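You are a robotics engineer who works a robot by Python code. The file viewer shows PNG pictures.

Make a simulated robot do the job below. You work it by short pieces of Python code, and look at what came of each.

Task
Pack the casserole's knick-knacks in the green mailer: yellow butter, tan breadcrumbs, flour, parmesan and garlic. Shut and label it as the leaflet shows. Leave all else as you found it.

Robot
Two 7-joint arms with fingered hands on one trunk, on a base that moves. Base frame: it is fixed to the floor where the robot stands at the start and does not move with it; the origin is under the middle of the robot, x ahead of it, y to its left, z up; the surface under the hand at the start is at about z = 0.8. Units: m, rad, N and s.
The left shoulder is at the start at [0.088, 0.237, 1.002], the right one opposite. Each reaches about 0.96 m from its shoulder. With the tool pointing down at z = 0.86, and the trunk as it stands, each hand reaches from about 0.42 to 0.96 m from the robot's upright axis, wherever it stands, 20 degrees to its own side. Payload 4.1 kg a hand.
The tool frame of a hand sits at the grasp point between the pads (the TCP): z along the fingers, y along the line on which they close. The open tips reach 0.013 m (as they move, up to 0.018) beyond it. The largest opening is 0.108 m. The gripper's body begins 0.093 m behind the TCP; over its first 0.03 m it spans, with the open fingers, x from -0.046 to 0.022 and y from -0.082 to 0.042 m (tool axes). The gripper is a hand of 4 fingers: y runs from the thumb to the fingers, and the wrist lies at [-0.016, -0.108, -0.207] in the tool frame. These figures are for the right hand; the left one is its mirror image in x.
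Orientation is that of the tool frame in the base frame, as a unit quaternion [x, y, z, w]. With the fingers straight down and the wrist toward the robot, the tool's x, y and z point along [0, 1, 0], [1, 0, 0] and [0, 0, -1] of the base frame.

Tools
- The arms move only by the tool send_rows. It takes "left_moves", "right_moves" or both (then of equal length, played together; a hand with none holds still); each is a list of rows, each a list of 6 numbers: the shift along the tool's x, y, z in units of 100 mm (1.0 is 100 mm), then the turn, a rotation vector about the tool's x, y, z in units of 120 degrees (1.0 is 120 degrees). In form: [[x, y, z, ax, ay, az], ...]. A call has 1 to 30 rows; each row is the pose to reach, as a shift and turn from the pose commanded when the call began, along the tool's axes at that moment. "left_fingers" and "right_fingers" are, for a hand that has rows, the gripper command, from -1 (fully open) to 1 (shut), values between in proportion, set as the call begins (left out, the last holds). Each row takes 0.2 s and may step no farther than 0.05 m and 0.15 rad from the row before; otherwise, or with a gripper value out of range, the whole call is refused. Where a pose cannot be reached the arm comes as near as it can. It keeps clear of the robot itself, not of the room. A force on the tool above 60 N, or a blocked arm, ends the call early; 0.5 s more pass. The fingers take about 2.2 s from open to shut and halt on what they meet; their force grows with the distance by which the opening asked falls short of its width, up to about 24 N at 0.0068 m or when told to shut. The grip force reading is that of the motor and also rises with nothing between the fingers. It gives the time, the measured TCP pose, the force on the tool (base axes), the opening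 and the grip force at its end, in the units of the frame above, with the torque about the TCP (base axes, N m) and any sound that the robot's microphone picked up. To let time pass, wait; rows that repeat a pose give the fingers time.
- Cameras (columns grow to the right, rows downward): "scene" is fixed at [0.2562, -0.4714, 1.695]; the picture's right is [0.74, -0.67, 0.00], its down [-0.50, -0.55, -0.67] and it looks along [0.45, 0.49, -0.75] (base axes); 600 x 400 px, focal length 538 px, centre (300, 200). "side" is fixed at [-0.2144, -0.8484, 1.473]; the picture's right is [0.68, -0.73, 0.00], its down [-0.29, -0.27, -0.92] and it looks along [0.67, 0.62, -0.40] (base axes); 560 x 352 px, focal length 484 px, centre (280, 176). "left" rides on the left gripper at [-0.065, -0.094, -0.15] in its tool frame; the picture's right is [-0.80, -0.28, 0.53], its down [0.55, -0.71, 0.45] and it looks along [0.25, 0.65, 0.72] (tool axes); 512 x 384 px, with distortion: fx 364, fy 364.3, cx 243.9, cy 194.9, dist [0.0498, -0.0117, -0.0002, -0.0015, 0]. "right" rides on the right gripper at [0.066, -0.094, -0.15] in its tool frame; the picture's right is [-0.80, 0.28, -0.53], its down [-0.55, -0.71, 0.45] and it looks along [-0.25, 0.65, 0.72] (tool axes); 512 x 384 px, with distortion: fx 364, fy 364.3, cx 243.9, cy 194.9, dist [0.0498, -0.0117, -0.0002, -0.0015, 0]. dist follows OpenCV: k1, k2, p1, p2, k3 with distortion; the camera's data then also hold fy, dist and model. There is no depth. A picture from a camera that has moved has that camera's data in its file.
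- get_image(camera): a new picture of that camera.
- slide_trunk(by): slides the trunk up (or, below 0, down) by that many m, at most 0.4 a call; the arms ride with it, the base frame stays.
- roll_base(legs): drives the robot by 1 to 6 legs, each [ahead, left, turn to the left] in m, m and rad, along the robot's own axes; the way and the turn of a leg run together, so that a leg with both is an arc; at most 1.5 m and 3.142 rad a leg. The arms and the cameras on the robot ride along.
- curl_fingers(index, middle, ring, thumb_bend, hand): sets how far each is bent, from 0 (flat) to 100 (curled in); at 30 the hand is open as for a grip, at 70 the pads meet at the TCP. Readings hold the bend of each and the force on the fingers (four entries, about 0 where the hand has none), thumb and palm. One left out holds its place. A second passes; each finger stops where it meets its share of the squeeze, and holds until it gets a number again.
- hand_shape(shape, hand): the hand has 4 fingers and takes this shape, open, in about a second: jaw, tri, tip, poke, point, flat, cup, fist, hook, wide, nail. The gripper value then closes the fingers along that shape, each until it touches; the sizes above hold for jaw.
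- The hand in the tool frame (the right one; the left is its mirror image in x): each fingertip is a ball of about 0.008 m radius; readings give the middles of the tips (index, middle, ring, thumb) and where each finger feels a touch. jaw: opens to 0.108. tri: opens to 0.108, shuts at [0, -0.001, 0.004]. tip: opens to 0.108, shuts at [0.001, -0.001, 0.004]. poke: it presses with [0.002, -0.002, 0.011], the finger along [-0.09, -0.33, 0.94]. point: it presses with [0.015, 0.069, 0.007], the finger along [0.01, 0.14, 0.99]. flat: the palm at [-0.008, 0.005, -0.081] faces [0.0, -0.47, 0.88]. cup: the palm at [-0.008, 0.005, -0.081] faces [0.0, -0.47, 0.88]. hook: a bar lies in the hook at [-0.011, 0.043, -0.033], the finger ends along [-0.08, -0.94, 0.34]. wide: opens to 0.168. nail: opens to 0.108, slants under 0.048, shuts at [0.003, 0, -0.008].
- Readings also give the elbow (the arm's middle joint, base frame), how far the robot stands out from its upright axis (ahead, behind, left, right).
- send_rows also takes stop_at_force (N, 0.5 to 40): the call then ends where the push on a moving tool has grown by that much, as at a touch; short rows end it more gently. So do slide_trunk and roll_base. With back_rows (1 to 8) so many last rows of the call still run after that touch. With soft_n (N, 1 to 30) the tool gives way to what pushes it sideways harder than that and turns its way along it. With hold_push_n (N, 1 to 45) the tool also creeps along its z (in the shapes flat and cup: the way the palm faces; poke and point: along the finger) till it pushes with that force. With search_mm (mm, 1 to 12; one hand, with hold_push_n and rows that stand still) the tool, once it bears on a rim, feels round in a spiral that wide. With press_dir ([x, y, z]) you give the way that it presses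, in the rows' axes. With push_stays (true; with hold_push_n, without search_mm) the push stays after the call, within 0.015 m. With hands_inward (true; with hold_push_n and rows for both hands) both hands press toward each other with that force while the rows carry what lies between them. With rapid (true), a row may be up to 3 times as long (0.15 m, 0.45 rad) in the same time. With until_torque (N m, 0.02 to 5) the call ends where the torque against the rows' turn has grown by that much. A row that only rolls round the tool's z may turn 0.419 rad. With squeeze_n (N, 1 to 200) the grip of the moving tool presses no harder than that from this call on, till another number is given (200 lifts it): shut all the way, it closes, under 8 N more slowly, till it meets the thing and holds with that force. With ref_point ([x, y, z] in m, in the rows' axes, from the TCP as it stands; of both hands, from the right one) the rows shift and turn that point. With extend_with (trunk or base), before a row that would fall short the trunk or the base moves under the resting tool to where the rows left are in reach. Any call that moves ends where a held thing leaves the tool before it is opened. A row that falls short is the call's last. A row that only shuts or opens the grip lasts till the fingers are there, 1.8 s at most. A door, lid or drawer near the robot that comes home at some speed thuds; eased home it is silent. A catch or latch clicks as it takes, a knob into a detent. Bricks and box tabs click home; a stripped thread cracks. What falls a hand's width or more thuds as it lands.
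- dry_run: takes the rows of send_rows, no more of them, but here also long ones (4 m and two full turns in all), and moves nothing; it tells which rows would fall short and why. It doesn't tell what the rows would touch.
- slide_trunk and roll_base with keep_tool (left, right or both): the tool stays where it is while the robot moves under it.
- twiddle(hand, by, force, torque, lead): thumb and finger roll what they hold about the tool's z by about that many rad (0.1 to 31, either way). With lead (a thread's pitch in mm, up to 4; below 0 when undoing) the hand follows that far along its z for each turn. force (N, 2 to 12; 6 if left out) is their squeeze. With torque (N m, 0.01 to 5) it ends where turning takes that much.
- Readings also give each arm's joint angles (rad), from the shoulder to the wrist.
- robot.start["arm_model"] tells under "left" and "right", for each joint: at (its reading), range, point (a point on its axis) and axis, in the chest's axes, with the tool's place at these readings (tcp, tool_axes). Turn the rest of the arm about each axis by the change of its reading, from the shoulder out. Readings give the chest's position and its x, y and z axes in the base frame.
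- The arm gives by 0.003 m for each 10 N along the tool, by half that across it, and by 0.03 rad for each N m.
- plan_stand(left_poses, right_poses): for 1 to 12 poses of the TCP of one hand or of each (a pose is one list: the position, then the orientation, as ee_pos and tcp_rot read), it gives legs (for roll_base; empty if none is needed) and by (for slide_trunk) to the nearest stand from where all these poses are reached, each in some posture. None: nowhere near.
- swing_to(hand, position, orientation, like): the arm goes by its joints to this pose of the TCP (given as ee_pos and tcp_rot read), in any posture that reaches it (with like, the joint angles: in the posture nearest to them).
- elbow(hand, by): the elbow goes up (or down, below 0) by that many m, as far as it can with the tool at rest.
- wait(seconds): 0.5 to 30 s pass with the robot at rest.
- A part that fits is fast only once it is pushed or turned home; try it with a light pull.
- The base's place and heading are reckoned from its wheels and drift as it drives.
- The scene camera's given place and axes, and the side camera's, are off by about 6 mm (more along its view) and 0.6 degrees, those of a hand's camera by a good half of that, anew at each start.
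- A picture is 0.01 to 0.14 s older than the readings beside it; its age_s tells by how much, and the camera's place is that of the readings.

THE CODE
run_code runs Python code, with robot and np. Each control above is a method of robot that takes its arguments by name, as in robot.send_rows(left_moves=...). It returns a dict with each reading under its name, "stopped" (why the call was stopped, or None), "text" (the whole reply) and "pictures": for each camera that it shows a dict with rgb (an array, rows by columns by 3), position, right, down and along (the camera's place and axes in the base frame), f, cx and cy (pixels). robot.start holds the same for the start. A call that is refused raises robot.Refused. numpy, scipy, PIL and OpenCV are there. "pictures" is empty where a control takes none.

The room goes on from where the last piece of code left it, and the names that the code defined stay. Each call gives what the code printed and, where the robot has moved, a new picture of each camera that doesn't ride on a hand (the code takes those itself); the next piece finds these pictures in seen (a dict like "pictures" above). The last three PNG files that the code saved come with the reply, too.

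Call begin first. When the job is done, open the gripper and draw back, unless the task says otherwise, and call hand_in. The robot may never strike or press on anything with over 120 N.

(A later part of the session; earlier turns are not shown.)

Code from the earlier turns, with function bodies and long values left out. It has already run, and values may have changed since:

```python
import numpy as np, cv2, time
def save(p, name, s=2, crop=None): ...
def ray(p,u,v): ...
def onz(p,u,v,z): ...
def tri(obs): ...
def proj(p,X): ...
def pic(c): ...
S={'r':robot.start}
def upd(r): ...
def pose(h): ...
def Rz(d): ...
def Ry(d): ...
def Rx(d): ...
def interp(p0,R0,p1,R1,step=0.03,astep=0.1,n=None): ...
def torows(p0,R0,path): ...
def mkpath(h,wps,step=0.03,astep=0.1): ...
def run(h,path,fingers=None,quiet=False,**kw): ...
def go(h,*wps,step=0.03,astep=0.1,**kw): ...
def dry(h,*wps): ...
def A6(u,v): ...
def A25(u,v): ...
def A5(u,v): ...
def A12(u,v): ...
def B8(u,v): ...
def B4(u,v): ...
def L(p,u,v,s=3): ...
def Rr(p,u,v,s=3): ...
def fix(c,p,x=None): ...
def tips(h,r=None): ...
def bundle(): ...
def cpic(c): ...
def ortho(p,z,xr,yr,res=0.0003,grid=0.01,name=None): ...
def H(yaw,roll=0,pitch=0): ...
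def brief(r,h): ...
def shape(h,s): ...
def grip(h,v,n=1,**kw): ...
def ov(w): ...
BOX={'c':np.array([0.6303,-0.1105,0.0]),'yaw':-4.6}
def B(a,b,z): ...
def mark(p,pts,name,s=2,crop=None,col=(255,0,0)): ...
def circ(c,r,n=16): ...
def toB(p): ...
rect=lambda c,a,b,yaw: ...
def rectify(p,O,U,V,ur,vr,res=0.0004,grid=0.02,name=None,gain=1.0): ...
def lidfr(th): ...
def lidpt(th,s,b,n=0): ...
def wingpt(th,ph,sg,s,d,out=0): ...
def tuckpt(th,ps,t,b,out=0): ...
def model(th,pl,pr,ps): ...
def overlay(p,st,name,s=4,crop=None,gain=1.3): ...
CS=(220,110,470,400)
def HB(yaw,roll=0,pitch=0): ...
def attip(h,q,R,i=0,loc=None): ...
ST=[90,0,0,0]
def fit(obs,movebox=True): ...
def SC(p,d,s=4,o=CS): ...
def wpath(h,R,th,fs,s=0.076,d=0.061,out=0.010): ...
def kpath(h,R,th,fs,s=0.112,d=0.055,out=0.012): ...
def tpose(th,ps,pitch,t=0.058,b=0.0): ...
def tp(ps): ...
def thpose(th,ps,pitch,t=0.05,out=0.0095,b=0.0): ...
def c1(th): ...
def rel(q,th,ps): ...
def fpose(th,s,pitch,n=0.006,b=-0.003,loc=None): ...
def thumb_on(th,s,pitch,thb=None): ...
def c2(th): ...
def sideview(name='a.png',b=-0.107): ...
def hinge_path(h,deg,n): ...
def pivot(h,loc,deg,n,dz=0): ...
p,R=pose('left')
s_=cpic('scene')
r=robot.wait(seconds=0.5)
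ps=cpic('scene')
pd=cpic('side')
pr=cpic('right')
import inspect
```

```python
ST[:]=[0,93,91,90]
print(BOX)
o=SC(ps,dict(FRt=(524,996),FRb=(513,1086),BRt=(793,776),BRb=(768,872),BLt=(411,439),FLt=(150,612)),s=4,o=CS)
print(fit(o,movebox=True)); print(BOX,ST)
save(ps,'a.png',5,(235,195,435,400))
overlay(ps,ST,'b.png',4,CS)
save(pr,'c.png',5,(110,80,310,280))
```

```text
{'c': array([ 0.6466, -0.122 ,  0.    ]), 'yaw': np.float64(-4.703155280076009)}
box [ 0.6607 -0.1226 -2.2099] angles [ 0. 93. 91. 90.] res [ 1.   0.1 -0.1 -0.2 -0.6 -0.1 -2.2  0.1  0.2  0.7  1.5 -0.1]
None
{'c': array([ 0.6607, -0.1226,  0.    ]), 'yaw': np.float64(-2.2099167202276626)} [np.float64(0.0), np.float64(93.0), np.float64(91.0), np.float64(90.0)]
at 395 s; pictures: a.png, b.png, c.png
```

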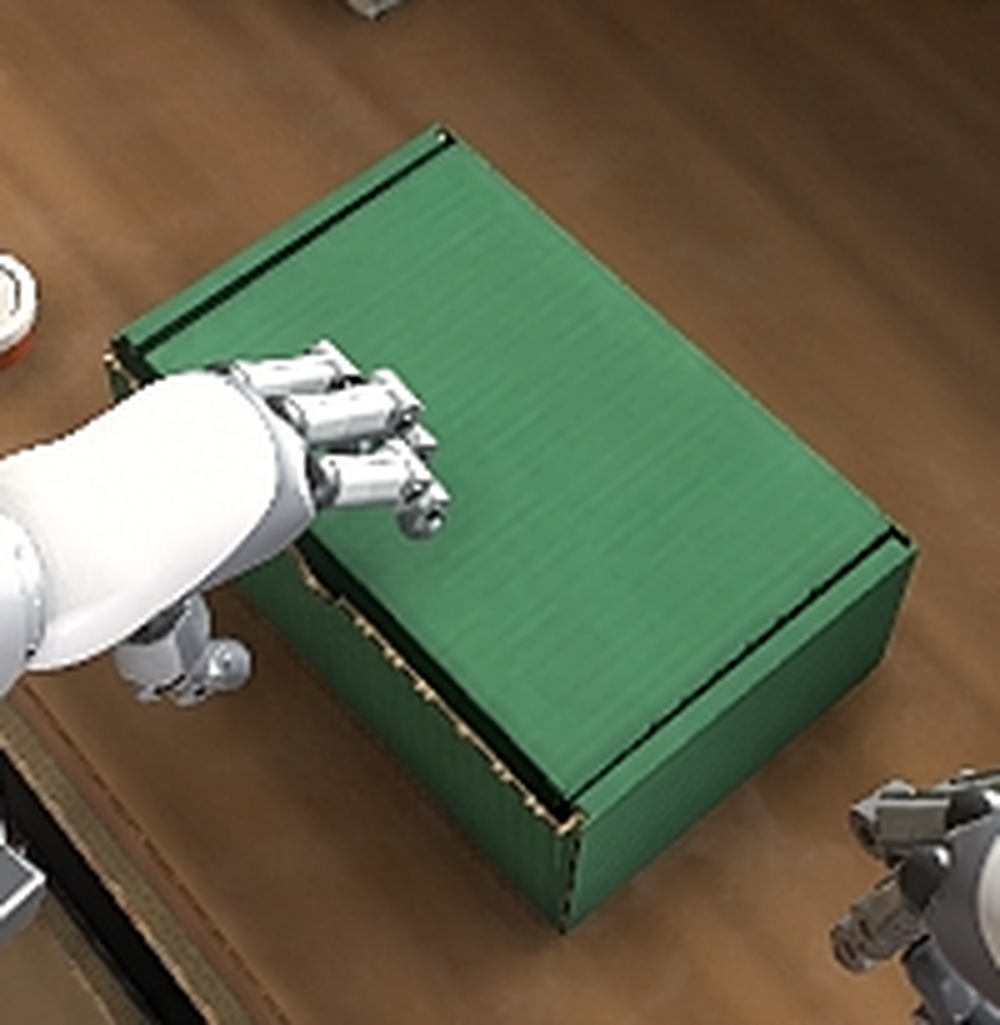

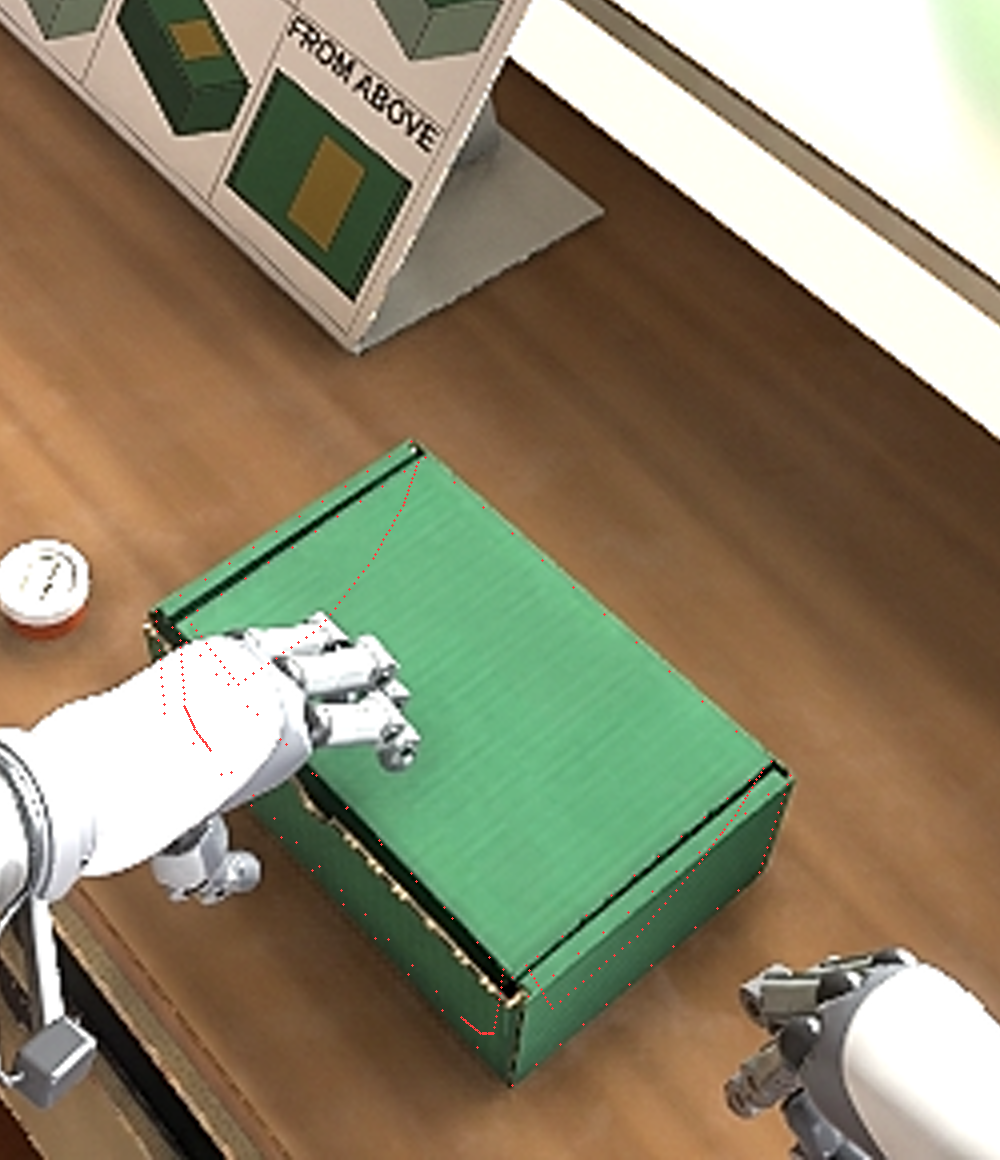

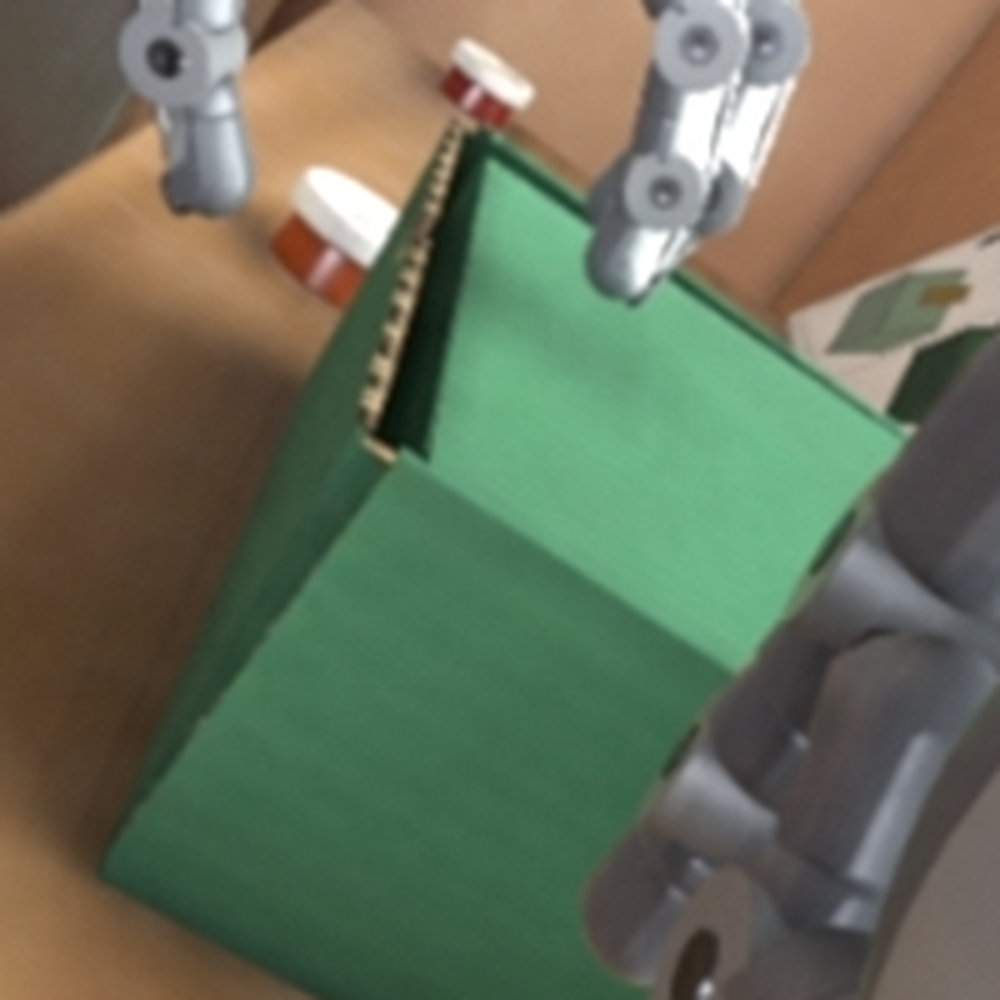

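```python
print(tips('left').round(4), [np.round(toB(t),4) for t in tips('left')])
Rr=HB(90,12,-20)
p0,R0=pose('right')
w1=(p0+np.array([0.02,0,0.045]),R0)
w2=(B(0.0785+0.025,-0.10,0.93),Rr)
w3=(B(0.0785+0.022,-0.008,0.925),Rr)
print(dry('right',w1,w2,w3))
r=go('right',w1,w2,w3); brief(r,'right')
print([np.round(toB(t),4) for t in tips('right')])
```

```text
[[ 0.6068 -0.1321  0.9051]
 [ 0.6118 -0.1155  0.9063]
 [ 0.6063 -0.098   0.9083]
 [ 0.535  -0.1141  0.8678]] [array([-0.0535, -0.0115,  0.9051]), array([-0.0492,  0.0052,  0.9063]), array([-0.0553,  0.0225,  0.9083]), array([-0.1259,  0.0037,  0.8678])]
every row is in reach
right fingertips at the last pose, as now bent (base frame): [[0.758, -0.132, 0.922], [0.778, -0.156, 0.967], [0.797, -0.163, 0.97], [0.762, -0.152, 0.965]]
{'stopped': None, 'text': 'every row is in reach\nright fingertips at the last pose, as now bent (base frame): [[0.758, -0.132, 0.922], [0.778, -0.156, 0.967], [0.797, -0.163, 0.97], [0.762, -0.152, 0.965]]', 'every row is in reach': '', 'right fingertips at the last pose, as now bent (base frame)': [[0.758, -0.132, 0.922], [0.778, -0.156, 0.967], [0.797, -0.163, 0.97], [0.762, -0.152, 0.965]], 'pictures': {}}
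right t399.6 stop: None pos [ 0.7595 -0.1354  0.9232] F [0.3 0.  0.7] open 0.0001 g 0.1 ff [0.0, 0.0, 0.0, 0.0, 0.0, 0.0]
   > right joints allow a turn about the tool's z of: [3.142, 0.0]
right t399.6 stop: None pos [ 0.7595 -0.1354  0.9232] F [0.3 0.  0.7] open 0.0001 g 0.1 ff [0.0, 0.0, 0.0, 0.0, 0.0, 0.0]
   > right joints allow a turn about the tool's z of: [3.142, 0.0]
[array([ 0.0973, -0.0067,  0.9204]), array([ 0.1174, -0.0299,  0.9659]), array([ 0.1362, -0.036 ,  0.9692]), array([ 0.1017, -0.0268,  0.9637])]
at 400 s; pictures: scene, side
```

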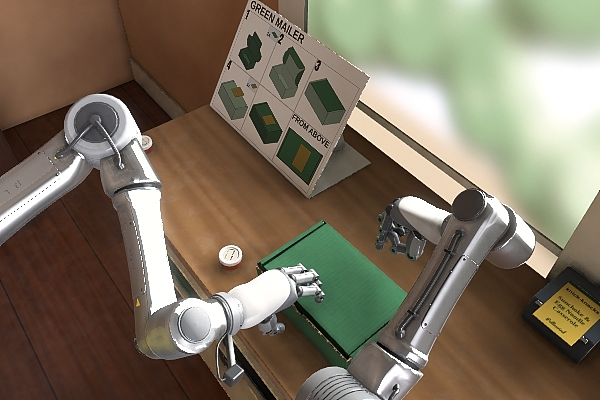

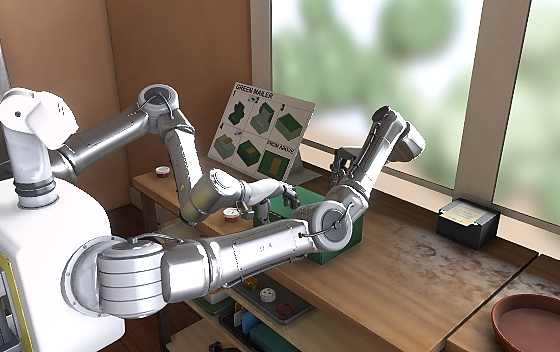

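```python
print(S['r']['right_elbow'])
pl0,Rl0=pose('left')
r=go('left',pl0+np.array([0.010,-0.006,0.0])); brief(r,'left')
print([np.round(toB(t),4) for t in tips('left')])
r=go('right',(B(0.0785+0.018,-0.006,0.864),Rr),stop_at_force=4); brief(r,'right')
print([np.round(toB(t),4) for t in tips('right')], S['r']['right_elbow'])
pr=cpic('right'); pl=cpic('left'); save(pr,'a.png',2); save(pl,'b.png',2)
```

```text
[0.4669, -0.3142, 0.9852]
left t400.2 stop: None pos [ 0.581  -0.1277  0.8888] F [ 0.7 -1.2  0.4] open 0.0679 g 0.0 ff [0.0, 0.0, 0.0, 0.0, 0.1, 0.0]
   > left joints allow a turn about the tool's z of: [2.793, -1.047]
left t400.2 stop: None pos [ 0.581  -0.1277  0.8888] F [ 0.7 -1.2  0.4] open 0.0679 g 0.0 ff [0.0, 0.0, 0.0, 0.0, 0.1, 0.0]
   > left joints allow a turn about the tool's z of: [2.793, -1.047]
[array([-0.0425, -0.0176,  0.9035]), array([-0.0382, -0.0009,  0.9047]), array([-0.0443,  0.0164,  0.9067]), array([-0.115 , -0.0024,  0.8664])]
right t403.1 stop: None pos [ 0.758  -0.1311  0.8662] F [ 0.3 -0.6 -0.3] open 0.0001 g 0.1 ff [0.0, 0.0, 0.1, 0.0, 0.1, 0.0]
   > right joints allow a turn about the tool's z of: [3.142, -0.175]
right t403.1 stop: None pos [ 0.758  -0.1311  0.8662] F [ 0.3 -0.6 -0.3] open 0.0001 g 0.1 ff [0.0, 0.0, 0.1, 0.0, 0.1, 0.0]
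   > right joints allow a turn about the tool's z of: [3.142, -0.175]
[array([ 0.0956, -0.0024,  0.8634]), array([ 0.1157, -0.0257,  0.9089]), array([ 0.1345, -0.0317,  0.9122]), array([ 0.1   , -0.0226,  0.9067])] [0.459, -0.3164, 0.9419]
at 403 s; pictures: scene, side, a.png, b.png
```

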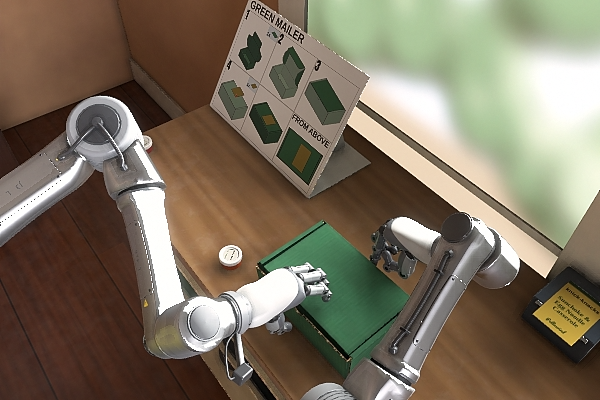

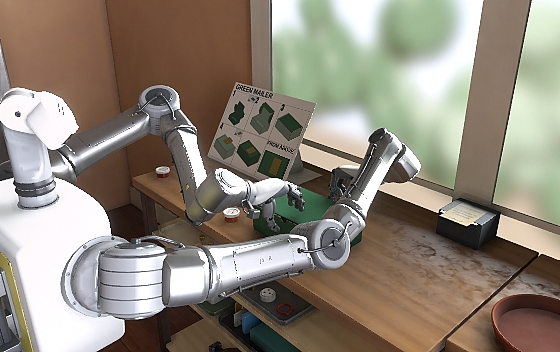

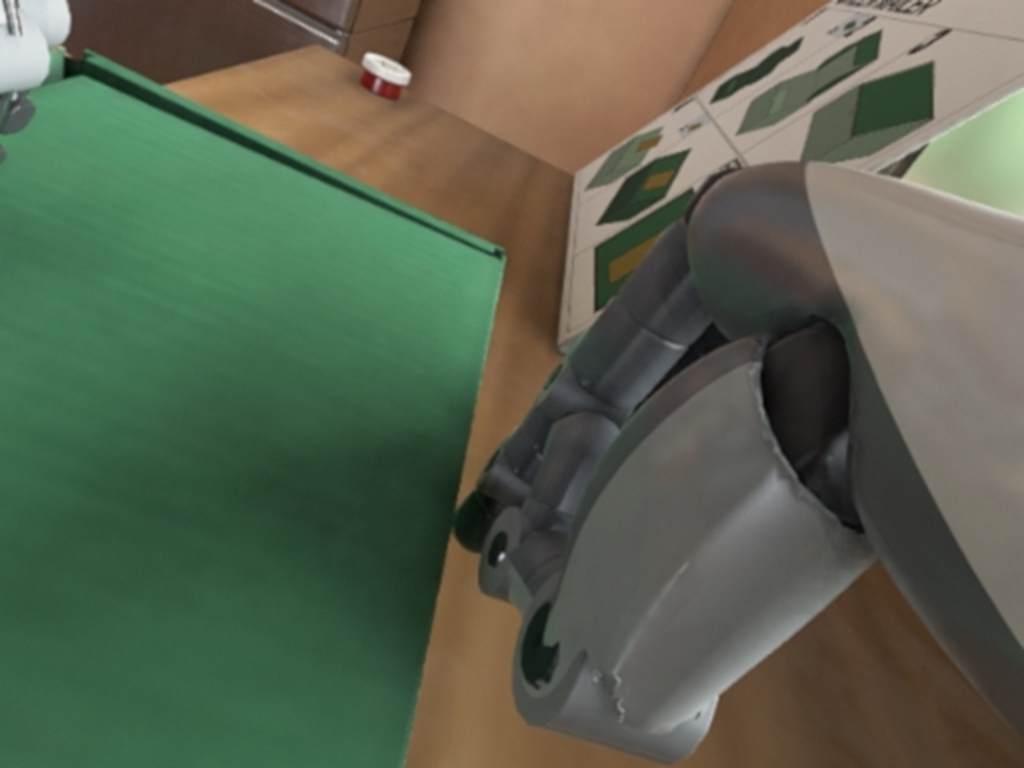

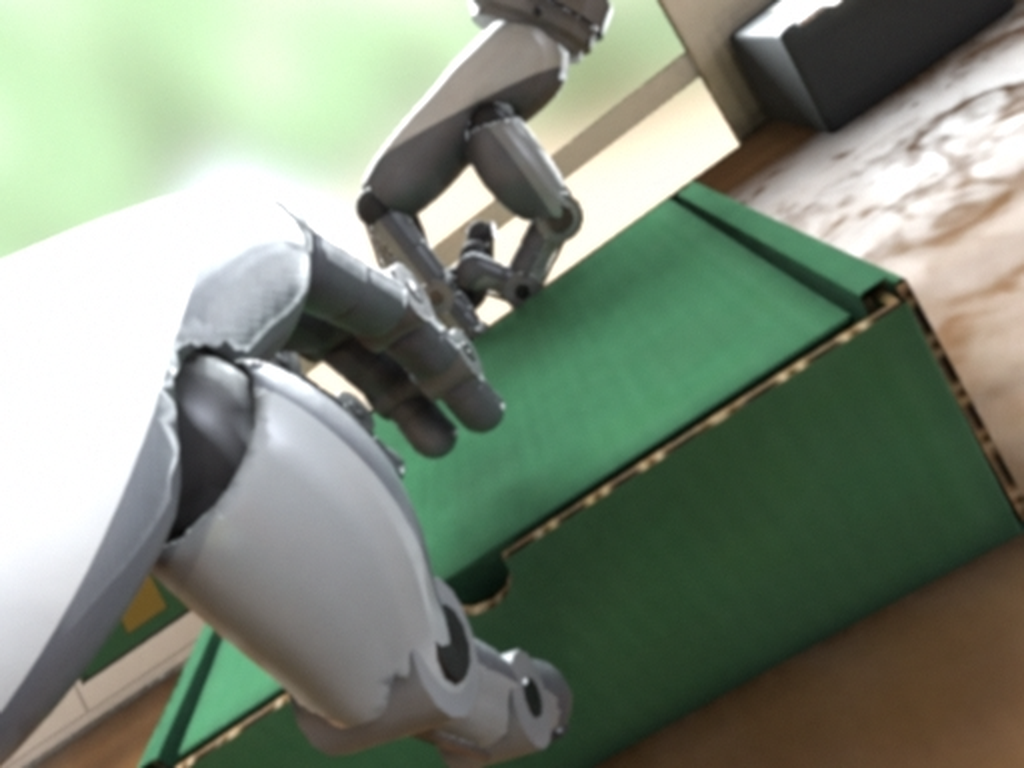

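```python
p,R=pose('right')
d=Rz(BOX['yaw'])@np.array([-1,0,0.])
r=go('right',(p+d*0.036,Rr),step=0.004,stop_at_force=4); brief(r,'right'); brief(r,'left')
print([np.round(toB(t),4) for t in tips('right')][0],[np.round(toB(t),4) for t in tips('left')][3])
pl=cpic('left'); save(pl,'b.png',2); ps=cpic('scene'); save(ps,'a.png',5,(235,195,435,400))
```

```text
Traceback (most recent call last):
  File "code82", line 2, in <module>
    d=Rz(BOX['yaw'])@np.array([-1,0,0.])
      ~~~~~~~~~~~~~~^~~~~~~~~~~~~~~~~~~~
ValueError: matmul: Input operand 0 does not have enough dimensions (has 0, gufunc core with signature (n?,k),(k,m?)->(n?,m?) requires 1)
at 403 s; pictures: none, as the robot has not moved
```

```python
p,R=pose('right')
d=B(-1,0,0)-B(0,0,0)
r=go('right',(p+d*0.036,Rr),step=0.004,stop_at_force=4); brief(r,'right'); brief(r,'left')
print([np.round(toB(t),4) for t in tips('right')][0],[np.round(toB(t),4) for t in tips('left')][3])
pl=cpic('left'); save(pl,'b.png',2); ps=cpic('scene'); save(ps,'a.png',5,(235,195,435,400))
```

```text
right t405.5 stop: stopped in row 9 (right hand): the force on the tool changed by as much as was asked; the commanded pose now lies on the row's line, as far along as the tool got pos [ 0.7264 -0.1307  0.8647] F [ 5.2 -0.5 -0.4] open 0.0001 g 0.1 ff [4.7, 0.0, 0.1, 0.1, 0.1, 0.0]
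   > left_touch: [-, -, -, [0.0036, -0.0334, 0.0064]]
   > right_touch: [[0.0083, 0.0015, 0.0051], -, -, -]
   > right joints allow a turn about the tool's z of: [3.491, -0.349]
   > stopped in row 9 (right hand): the force on the tool changed by as much as was asked; the commanded pose now lies on the row's line, as far along as the tool got
  !! off target 0.0047 m 0.003 rad
right t405.5 stop: stopped in row 9 (right hand): the force on the tool changed by as much as was asked; the commanded pose now lies on the row's line, as far along as the tool got pos [ 0.7264 -0.1307  0.8647] F [ 5.2 -0.5 -0.4] open 0.0001 g 0.1 ff [4.7, 0.0, 0.1, 0.1, 0.1, 0.0]
   > left_touch: [-, -, -, [0.0036, -0.0334, 0.0064]]
   > right_touch: [[0.0083, 0.0015, 0.0051], -, -, -]
   > right joints allow a turn about the tool's z of: [3.491, -0.349]
   > stopped in row 9 (right hand): the force on the tool changed by as much as was asked; the commanded pose now lies on the row's line, as far along as the tool got
left t405.5 stop: stopped in row 9 (right hand): the force on the tool changed by as much as was asked; the commanded pose now lies on the row's line, as far along as the tool got pos [ 0.5797 -0.1279  0.8896] F [-5.   0.5 -1. ] open 0.0662 g 2.1 ff [0.1, 0.0, 0.0, 0.1, 4.5, 0.1]
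   > left_touch: [-, -, -, [0.0036, -0.0334, 0.0064]]
   > right_touch: [[0.0083, 0.0015, 0.0051], -, -, -]
   > right joints allow a turn about the tool's z of: [3.491, -0.349]
   > stopped in row 9 (right hand): the force on the tool changed by as much as was asked; the commanded pose now lies on the row's line, as far along as the tool got
[ 0.0638 -0.0036  0.8625] [-0.1144 -0.0032  0.8689]
at 406 s; pictures: scene, side, b.png, a.png
```

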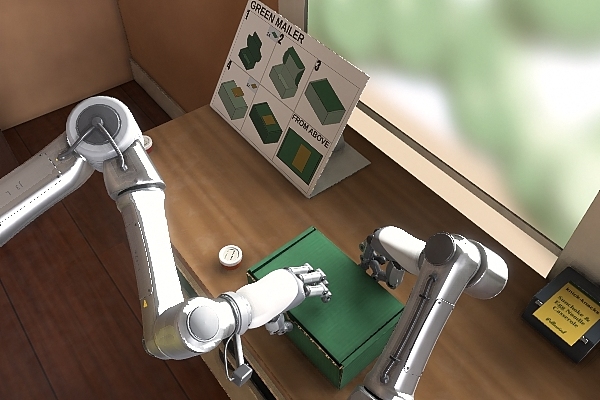

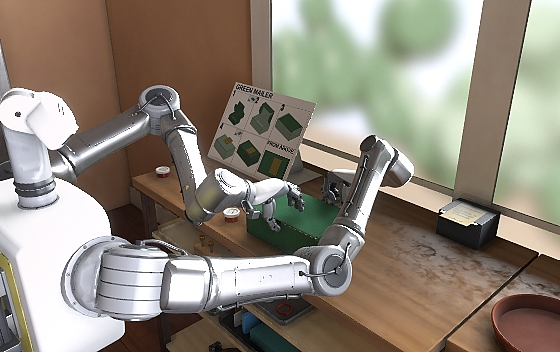

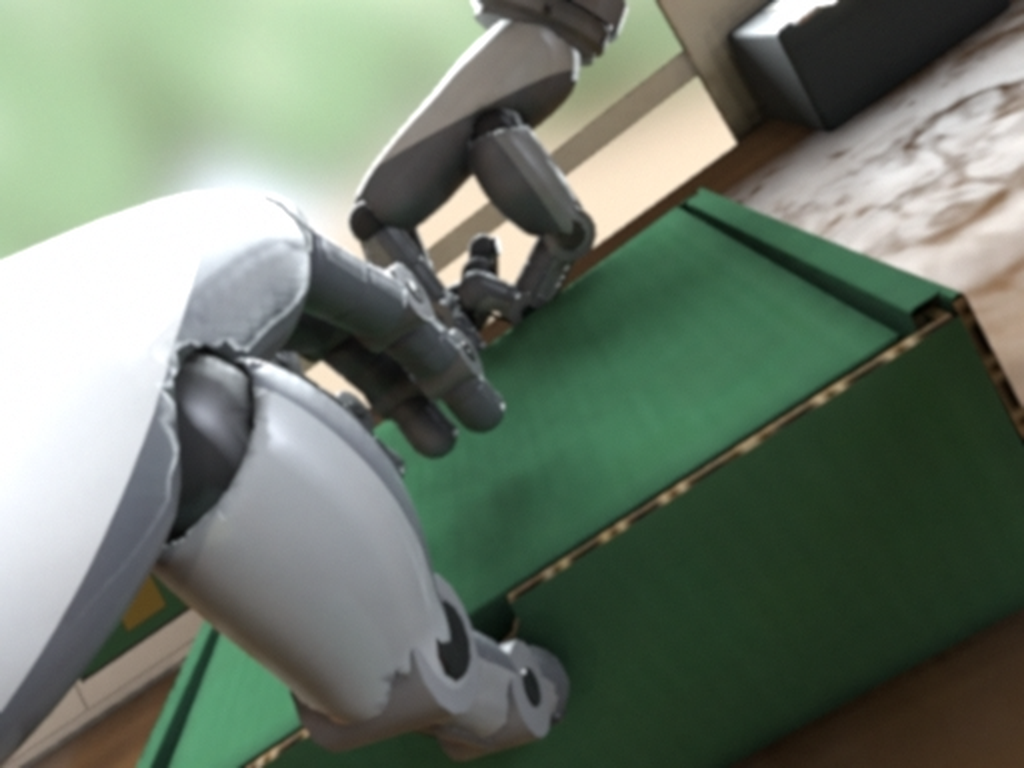

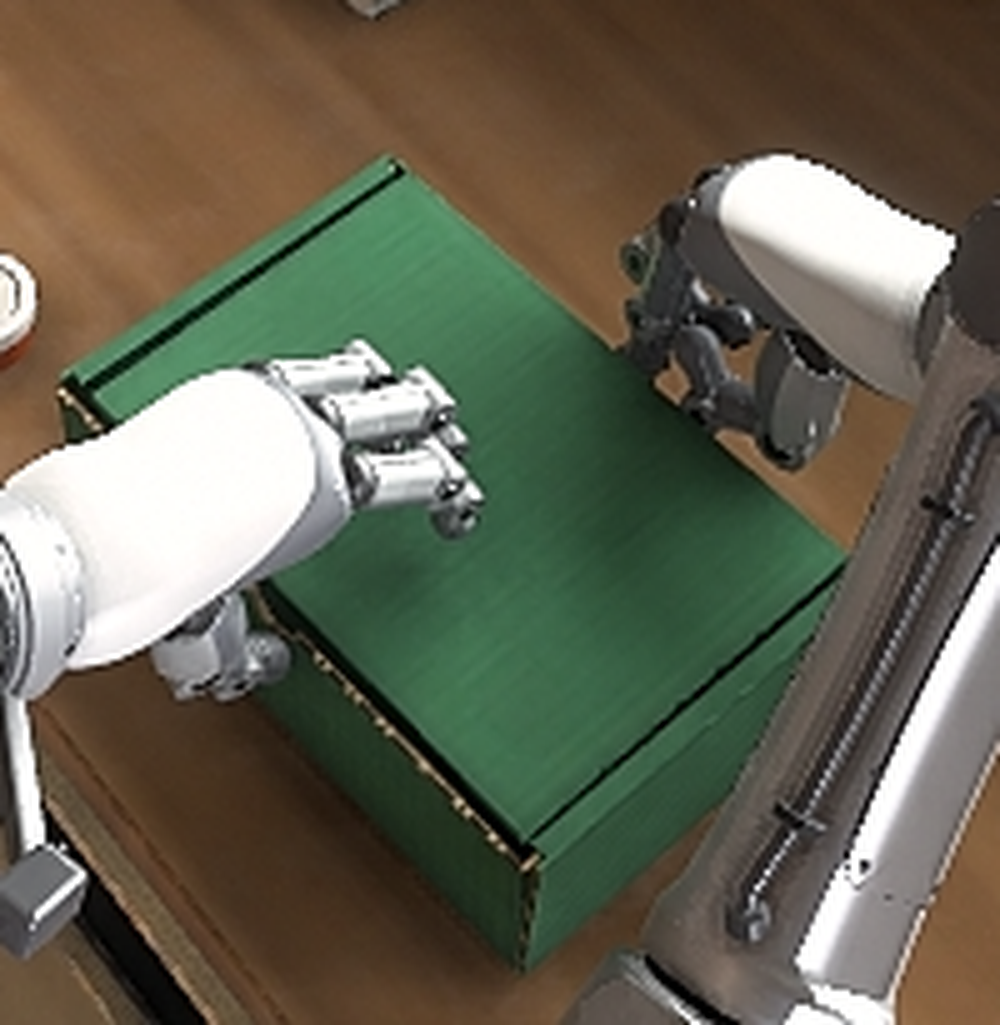

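```python
def spacing():
    a=toB(tips('right')[0]); b=toB(tips('left')[3]); return round(a[0]-b[0]-0.016,4), np.round(a,4), np.round(b,4)
for k in range(3):
    mv=pose('right')[1].inv().apply(d*0.0015) if hasattr(pose('right')[1],'inv') else pose('right')[1].T@(d*0.0015)
    row=list(mv*10)+[0,0,0]
    r=robot.send_rows(right_moves=[row,row,row]); upd(r)
    print(k,spacing(), r['left_mean force'] if 'left_mean force' in r else r['left_wrist_force'], r['right_wrist_force'], r.get('sound'))
    if abs(r['right_wrist_force'][0])>9: break
pl=cpic('left'); save(pl,'b.png',2); ps=cpic('scene'); save(ps,'a.png',5,(235,195,435,400))
```

```text
0 (np.float64(0.1631), array([ 0.0624, -0.0075,  0.8626]), array([-0.1167, -0.0015,  0.8662])) [-2.11, -0.04, -0.08] [2.7, 0.3, -0.4] None
1 (np.float64(0.1608), array([ 0.0615, -0.0029,  0.8622]), array([-0.1154, -0.0031,  0.8657])) [-4.08, 0.73, 0.09] [3.7, -0.8, -0.2] None
2 (np.float64(0.1604), array([ 0.06  , -0.0051,  0.8644]), array([-0.1164, -0.0022,  0.8672])) [-5.05, 0.29, 0.16] [4.6, 0.2, -1.5] None
at 409 s; pictures: scene, side, b.png, a.png
```

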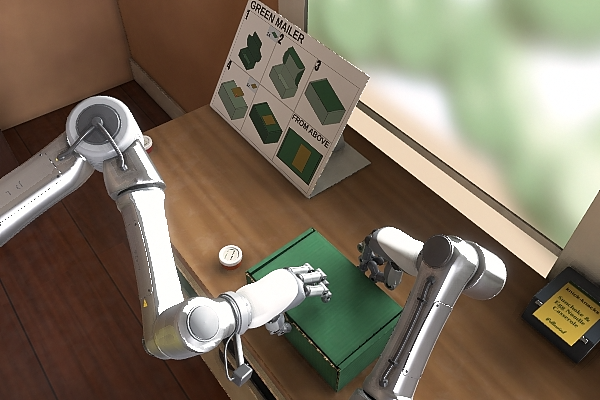

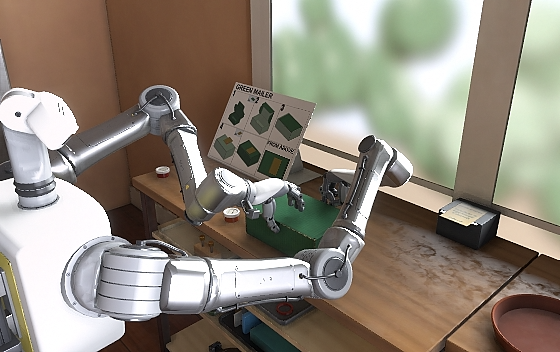

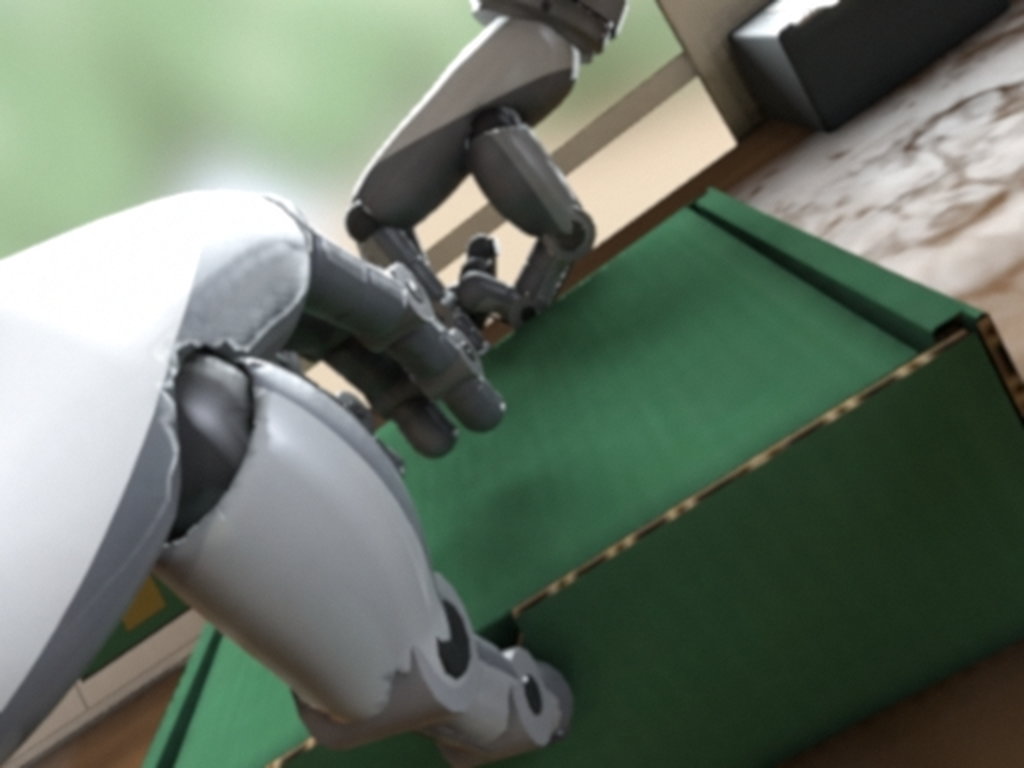

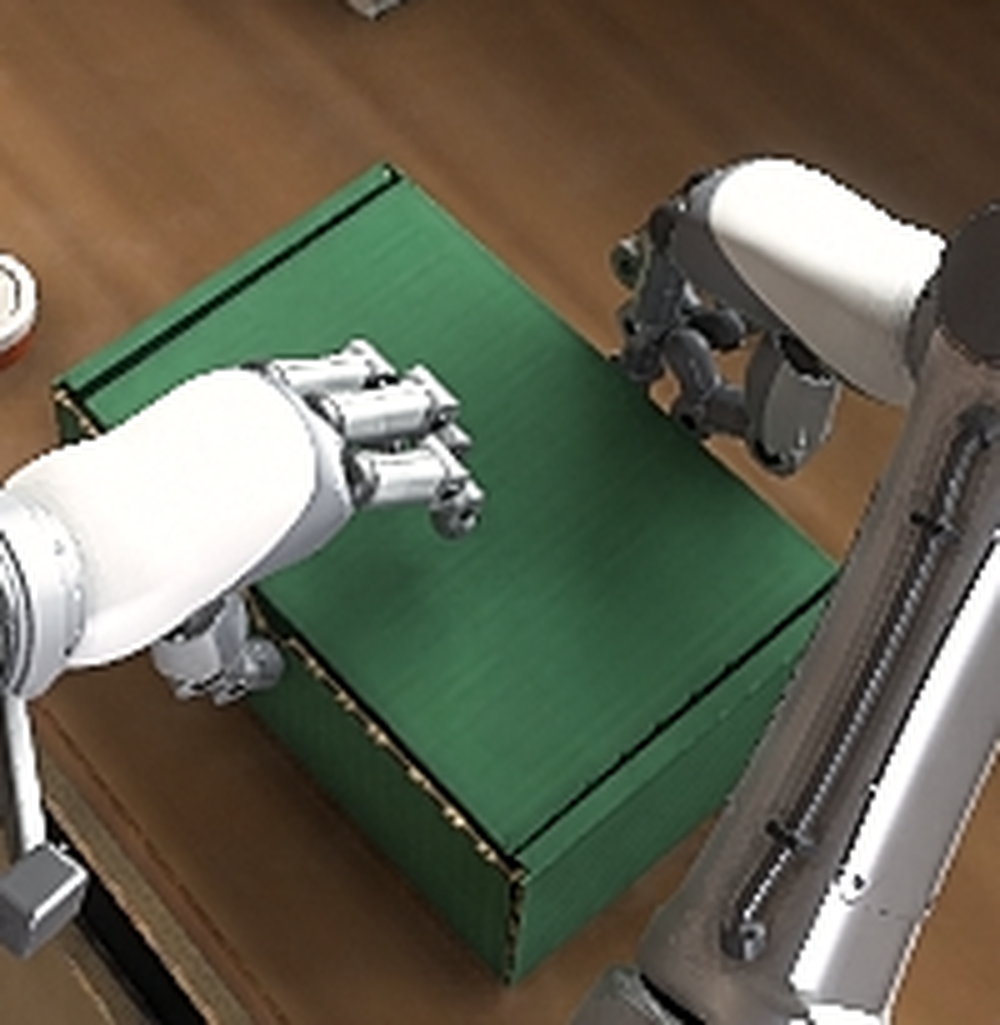

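```python
for k in range(3):
    mv=pose('right')[1].inv().apply(d*0.0015)
    row=list(mv*10)+[0,0,0]
    r=robot.send_rows(right_moves=[row,row,row]); upd(r)
    print(k,spacing(), r['left_mean force'], r['right_wrist_force'], r.get('sound'))
    if abs(r['left_mean force'][0])>7.5: break
pl=cpic('left'); save(pl,'b.png',2); ps=cpic('scene'); save(ps,'a.png',5,(235,195,435,400))
```

```text
0 (np.float64(0.1578), array([ 0.0574, -0.006 ,  0.8635]), array([-0.1164, -0.0022,  0.8672])) [-5.4, 0.36, 0.54] [5.1, -0.2, -1.1] None
1 (np.float64(0.156), array([0.0555, 0.0007, 0.8648]), array([-0.1164, -0.0022,  0.8672])) [-5.08, 0.35, 0.2] [5.0, 0.3, -1.7] None
2 (np.float64(0.1577), array([ 0.055 , -0.004 ,  0.8633]), array([-0.1187, -0.0018,  0.8678])) [-6.56, 0.05, 0.49] [7.7, 0.7, 0.1] None
at 412 s; pictures: scene, side, b.png, a.png
```

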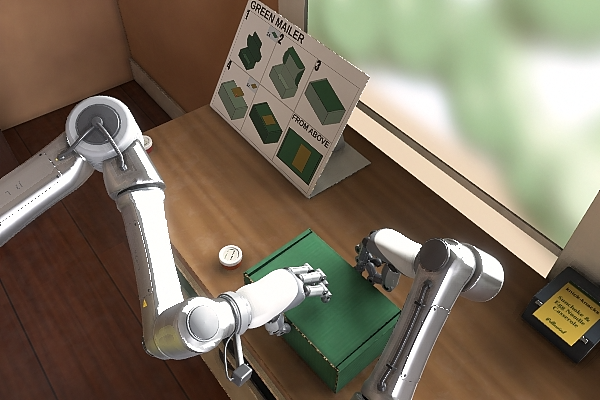

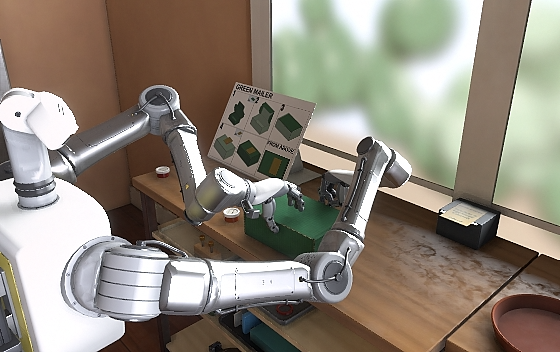

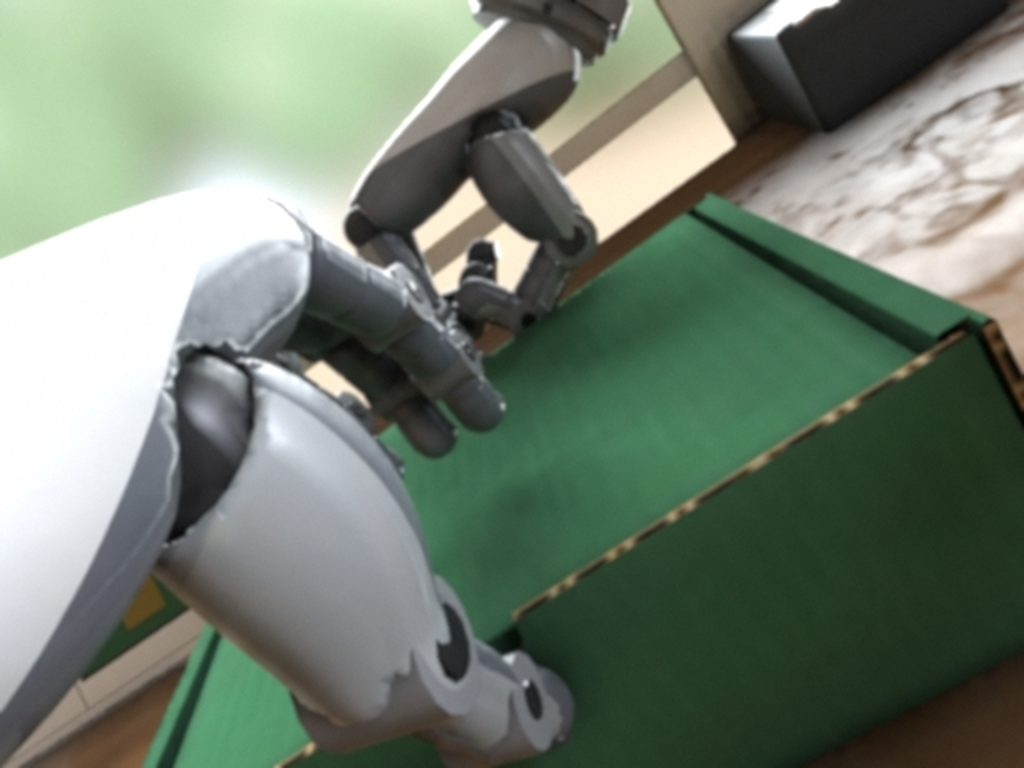

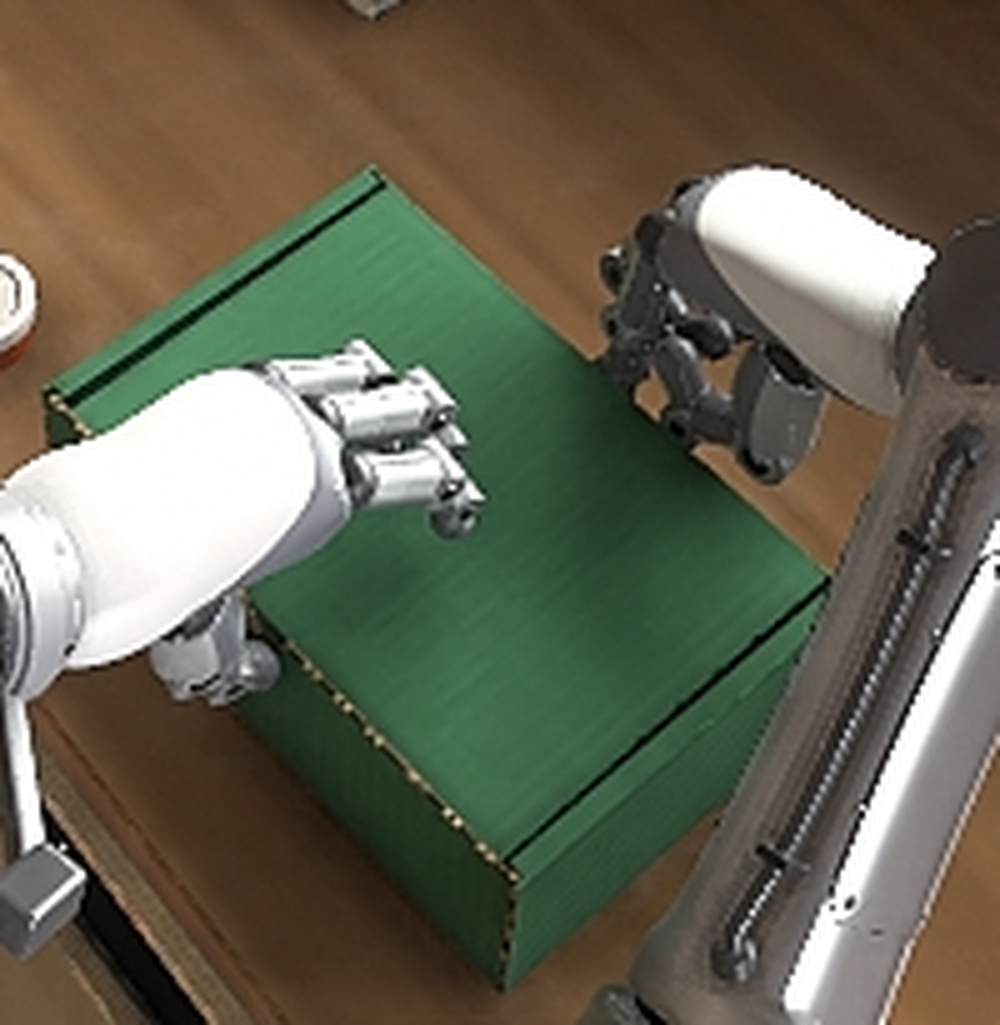

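```python
p,R=pose('right')
r=go('right',(p-d*0.02,Rr),step=0.005); brief(r,'right')
p,R=pose('left')
r=go('left',p+d*0.02+np.array([0,0,0.004]),step=0.01); brief(r,'left')
p,R=pose('right')
r=go('right',(p+np.array([0.005,0,0.09]),Rr),(np.array([0.68,-0.33,0.99]),H(45,0,-25))); brief(r,'right')
pl=cpic('left'); save(pl,'b.png',2); ps=cpic('scene'); save(ps,'a.png',5,(235,195,435,400))
```

```text
right t413.3 stop: None pos [ 0.7367 -0.1301  0.8633] F [-0.3  0.9  0.3] open 0.0001 g 0.0 ff [0.0, 0.0, 0.1, 0.1, 0.0, 0.1]
   > left_touch: [-, -, -, [0.0031, -0.028, 0.0069]]
   > right joints allow a turn about the tool's z of: [3.316, -0.349]
right t413.3 stop: None pos [ 0.7367 -0.1301  0.8633] F [-0.3  0.9  0.3] open 0.0001 g 0.0 ff [0.0, 0.0, 0.1, 0.1, 0.0, 0.1]
   > left_touch: [-, -, -, [0.0031, -0.028, 0.0069]]
   > right joints allow a turn about the tool's z of: [3.316, -0.349]
left t414.3 stop: None pos [ 0.5605 -0.1296  0.8927] F [-0.1 -0.5  0.2] open 0.0593 g 0.2 ff [0.0, 0.0, 0.0, 0.0, 0.1, 0.0]
   > left joints allow a turn about the tool's z of: [2.793, -0.873]
left t414.3 stop: None pos [ 0.5605 -0.1296  0.8927] F [-0.1 -0.5  0.2] open 0.0593 g 0.2 ff [0.0, 0.0, 0.0, 0.0, 0.1, 0.0]
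   > left joints allow a turn about the tool's z of: [2.793, -0.873]
right t417.6 stop: None pos [ 0.6794 -0.3303  0.9911] F [ 0.2 -1.3  0.3] open 0.0001 g 0.0 ff [0.1, 0.0, 0.0, 0.1, 0.0, 0.0]
   > right joints allow a turn about the tool's z of: [2.967, -2.793]
right t417.6 stop: None pos [ 0.6794 -0.3303  0.9911] F [ 0.2 -1.3  0.3] open 0.0001 g 0.0 ff [0.1, 0.0, 0.0, 0.1, 0.0, 0.0]
   > right joints allow a turn about the tool's z of: [2.967, -2.793]
at 418 s; pictures: scene, side, b.png, a.png
```

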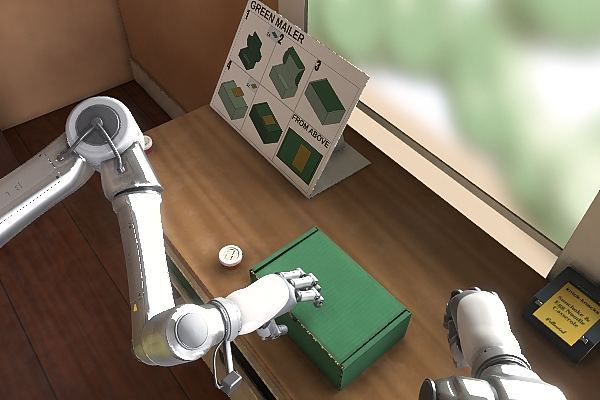

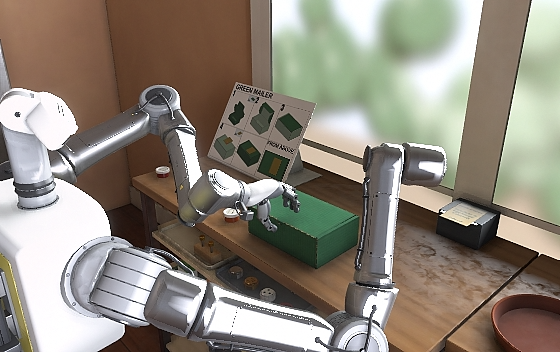

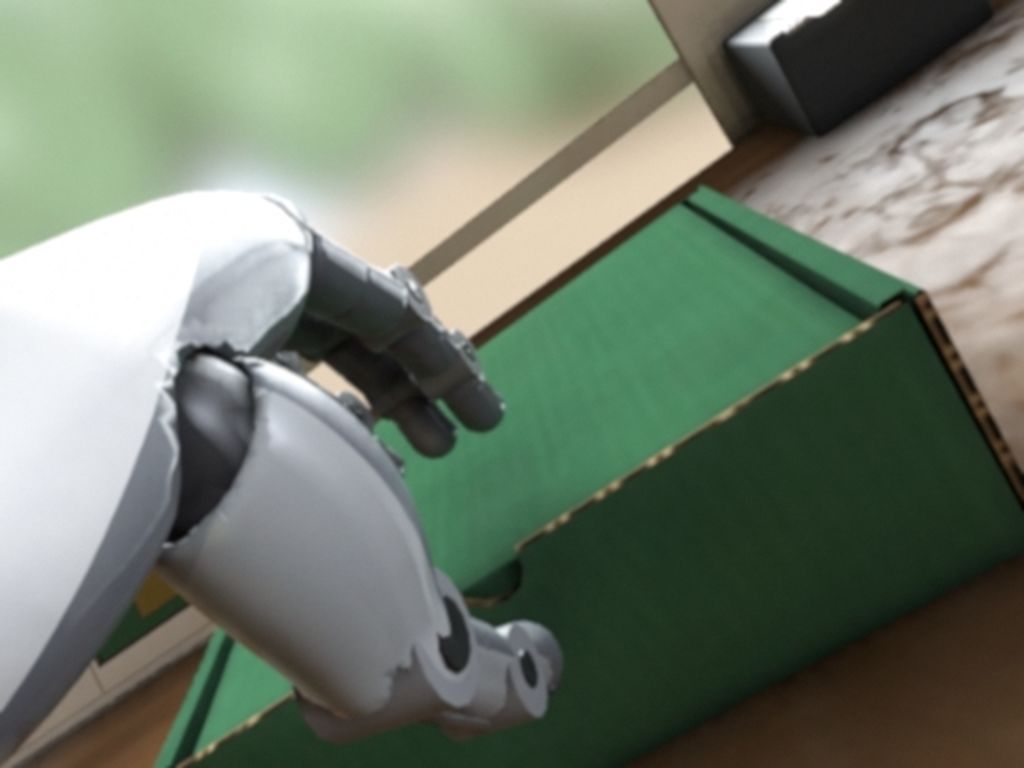

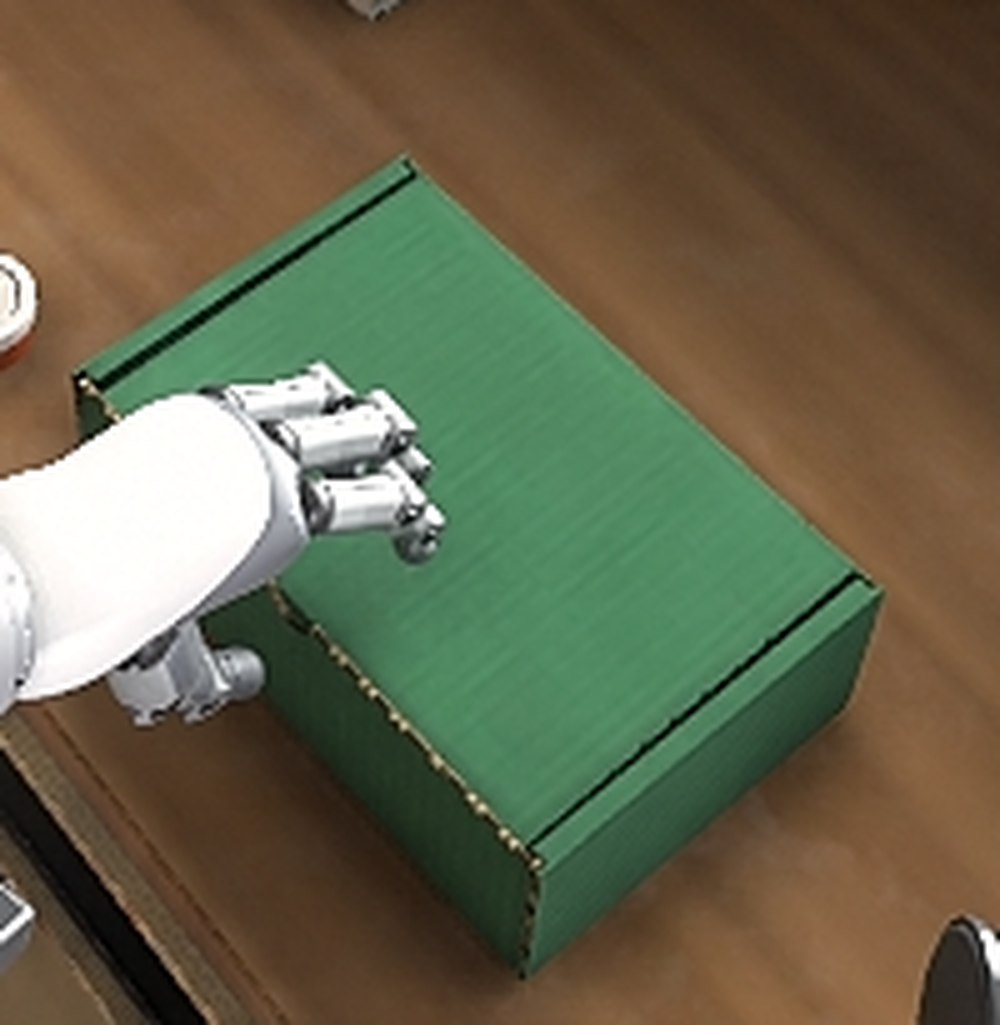

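```python
p,R=pose('left')
r=go('left',(p+np.array([-0.02,0,0.06]),R),(np.array([0.58,0.15,1.02]),H(35,0,-25))); brief(r,'left')
shape('left','fist')
pl=cpic('left'); save(pl,'a.png',2)
```

```text
left t420.8 stop: None pos [0.5782 0.1517 1.0188] F [ 0.6 -0.1 -0.8] open 0.0596 g 0.0 ff [0.0, 0.0, 0.1, 0.1, 0.0, 0.1]
   > left joints allow a turn about the tool's z of: [5.061, -0.698]
left t420.8 stop: None pos [0.5782 0.1517 1.0188] F [ 0.6 -0.1 -0.8] open 0.0596 g 0.0 ff [0.0, 0.0, 0.1, 0.1, 0.0, 0.1]
   > left joints allow a turn about the tool's z of: [5.061, -0.698]
[[-0.0087  0.0166 -0.0166]
 [ 0.0101 -0.0079 -0.0591]
 [ 0.0263 -0.0108 -0.064 ]
 [-0.0088  0.0247 -0.0296]]
at 422 s; pictures: scene, side, a.png
```

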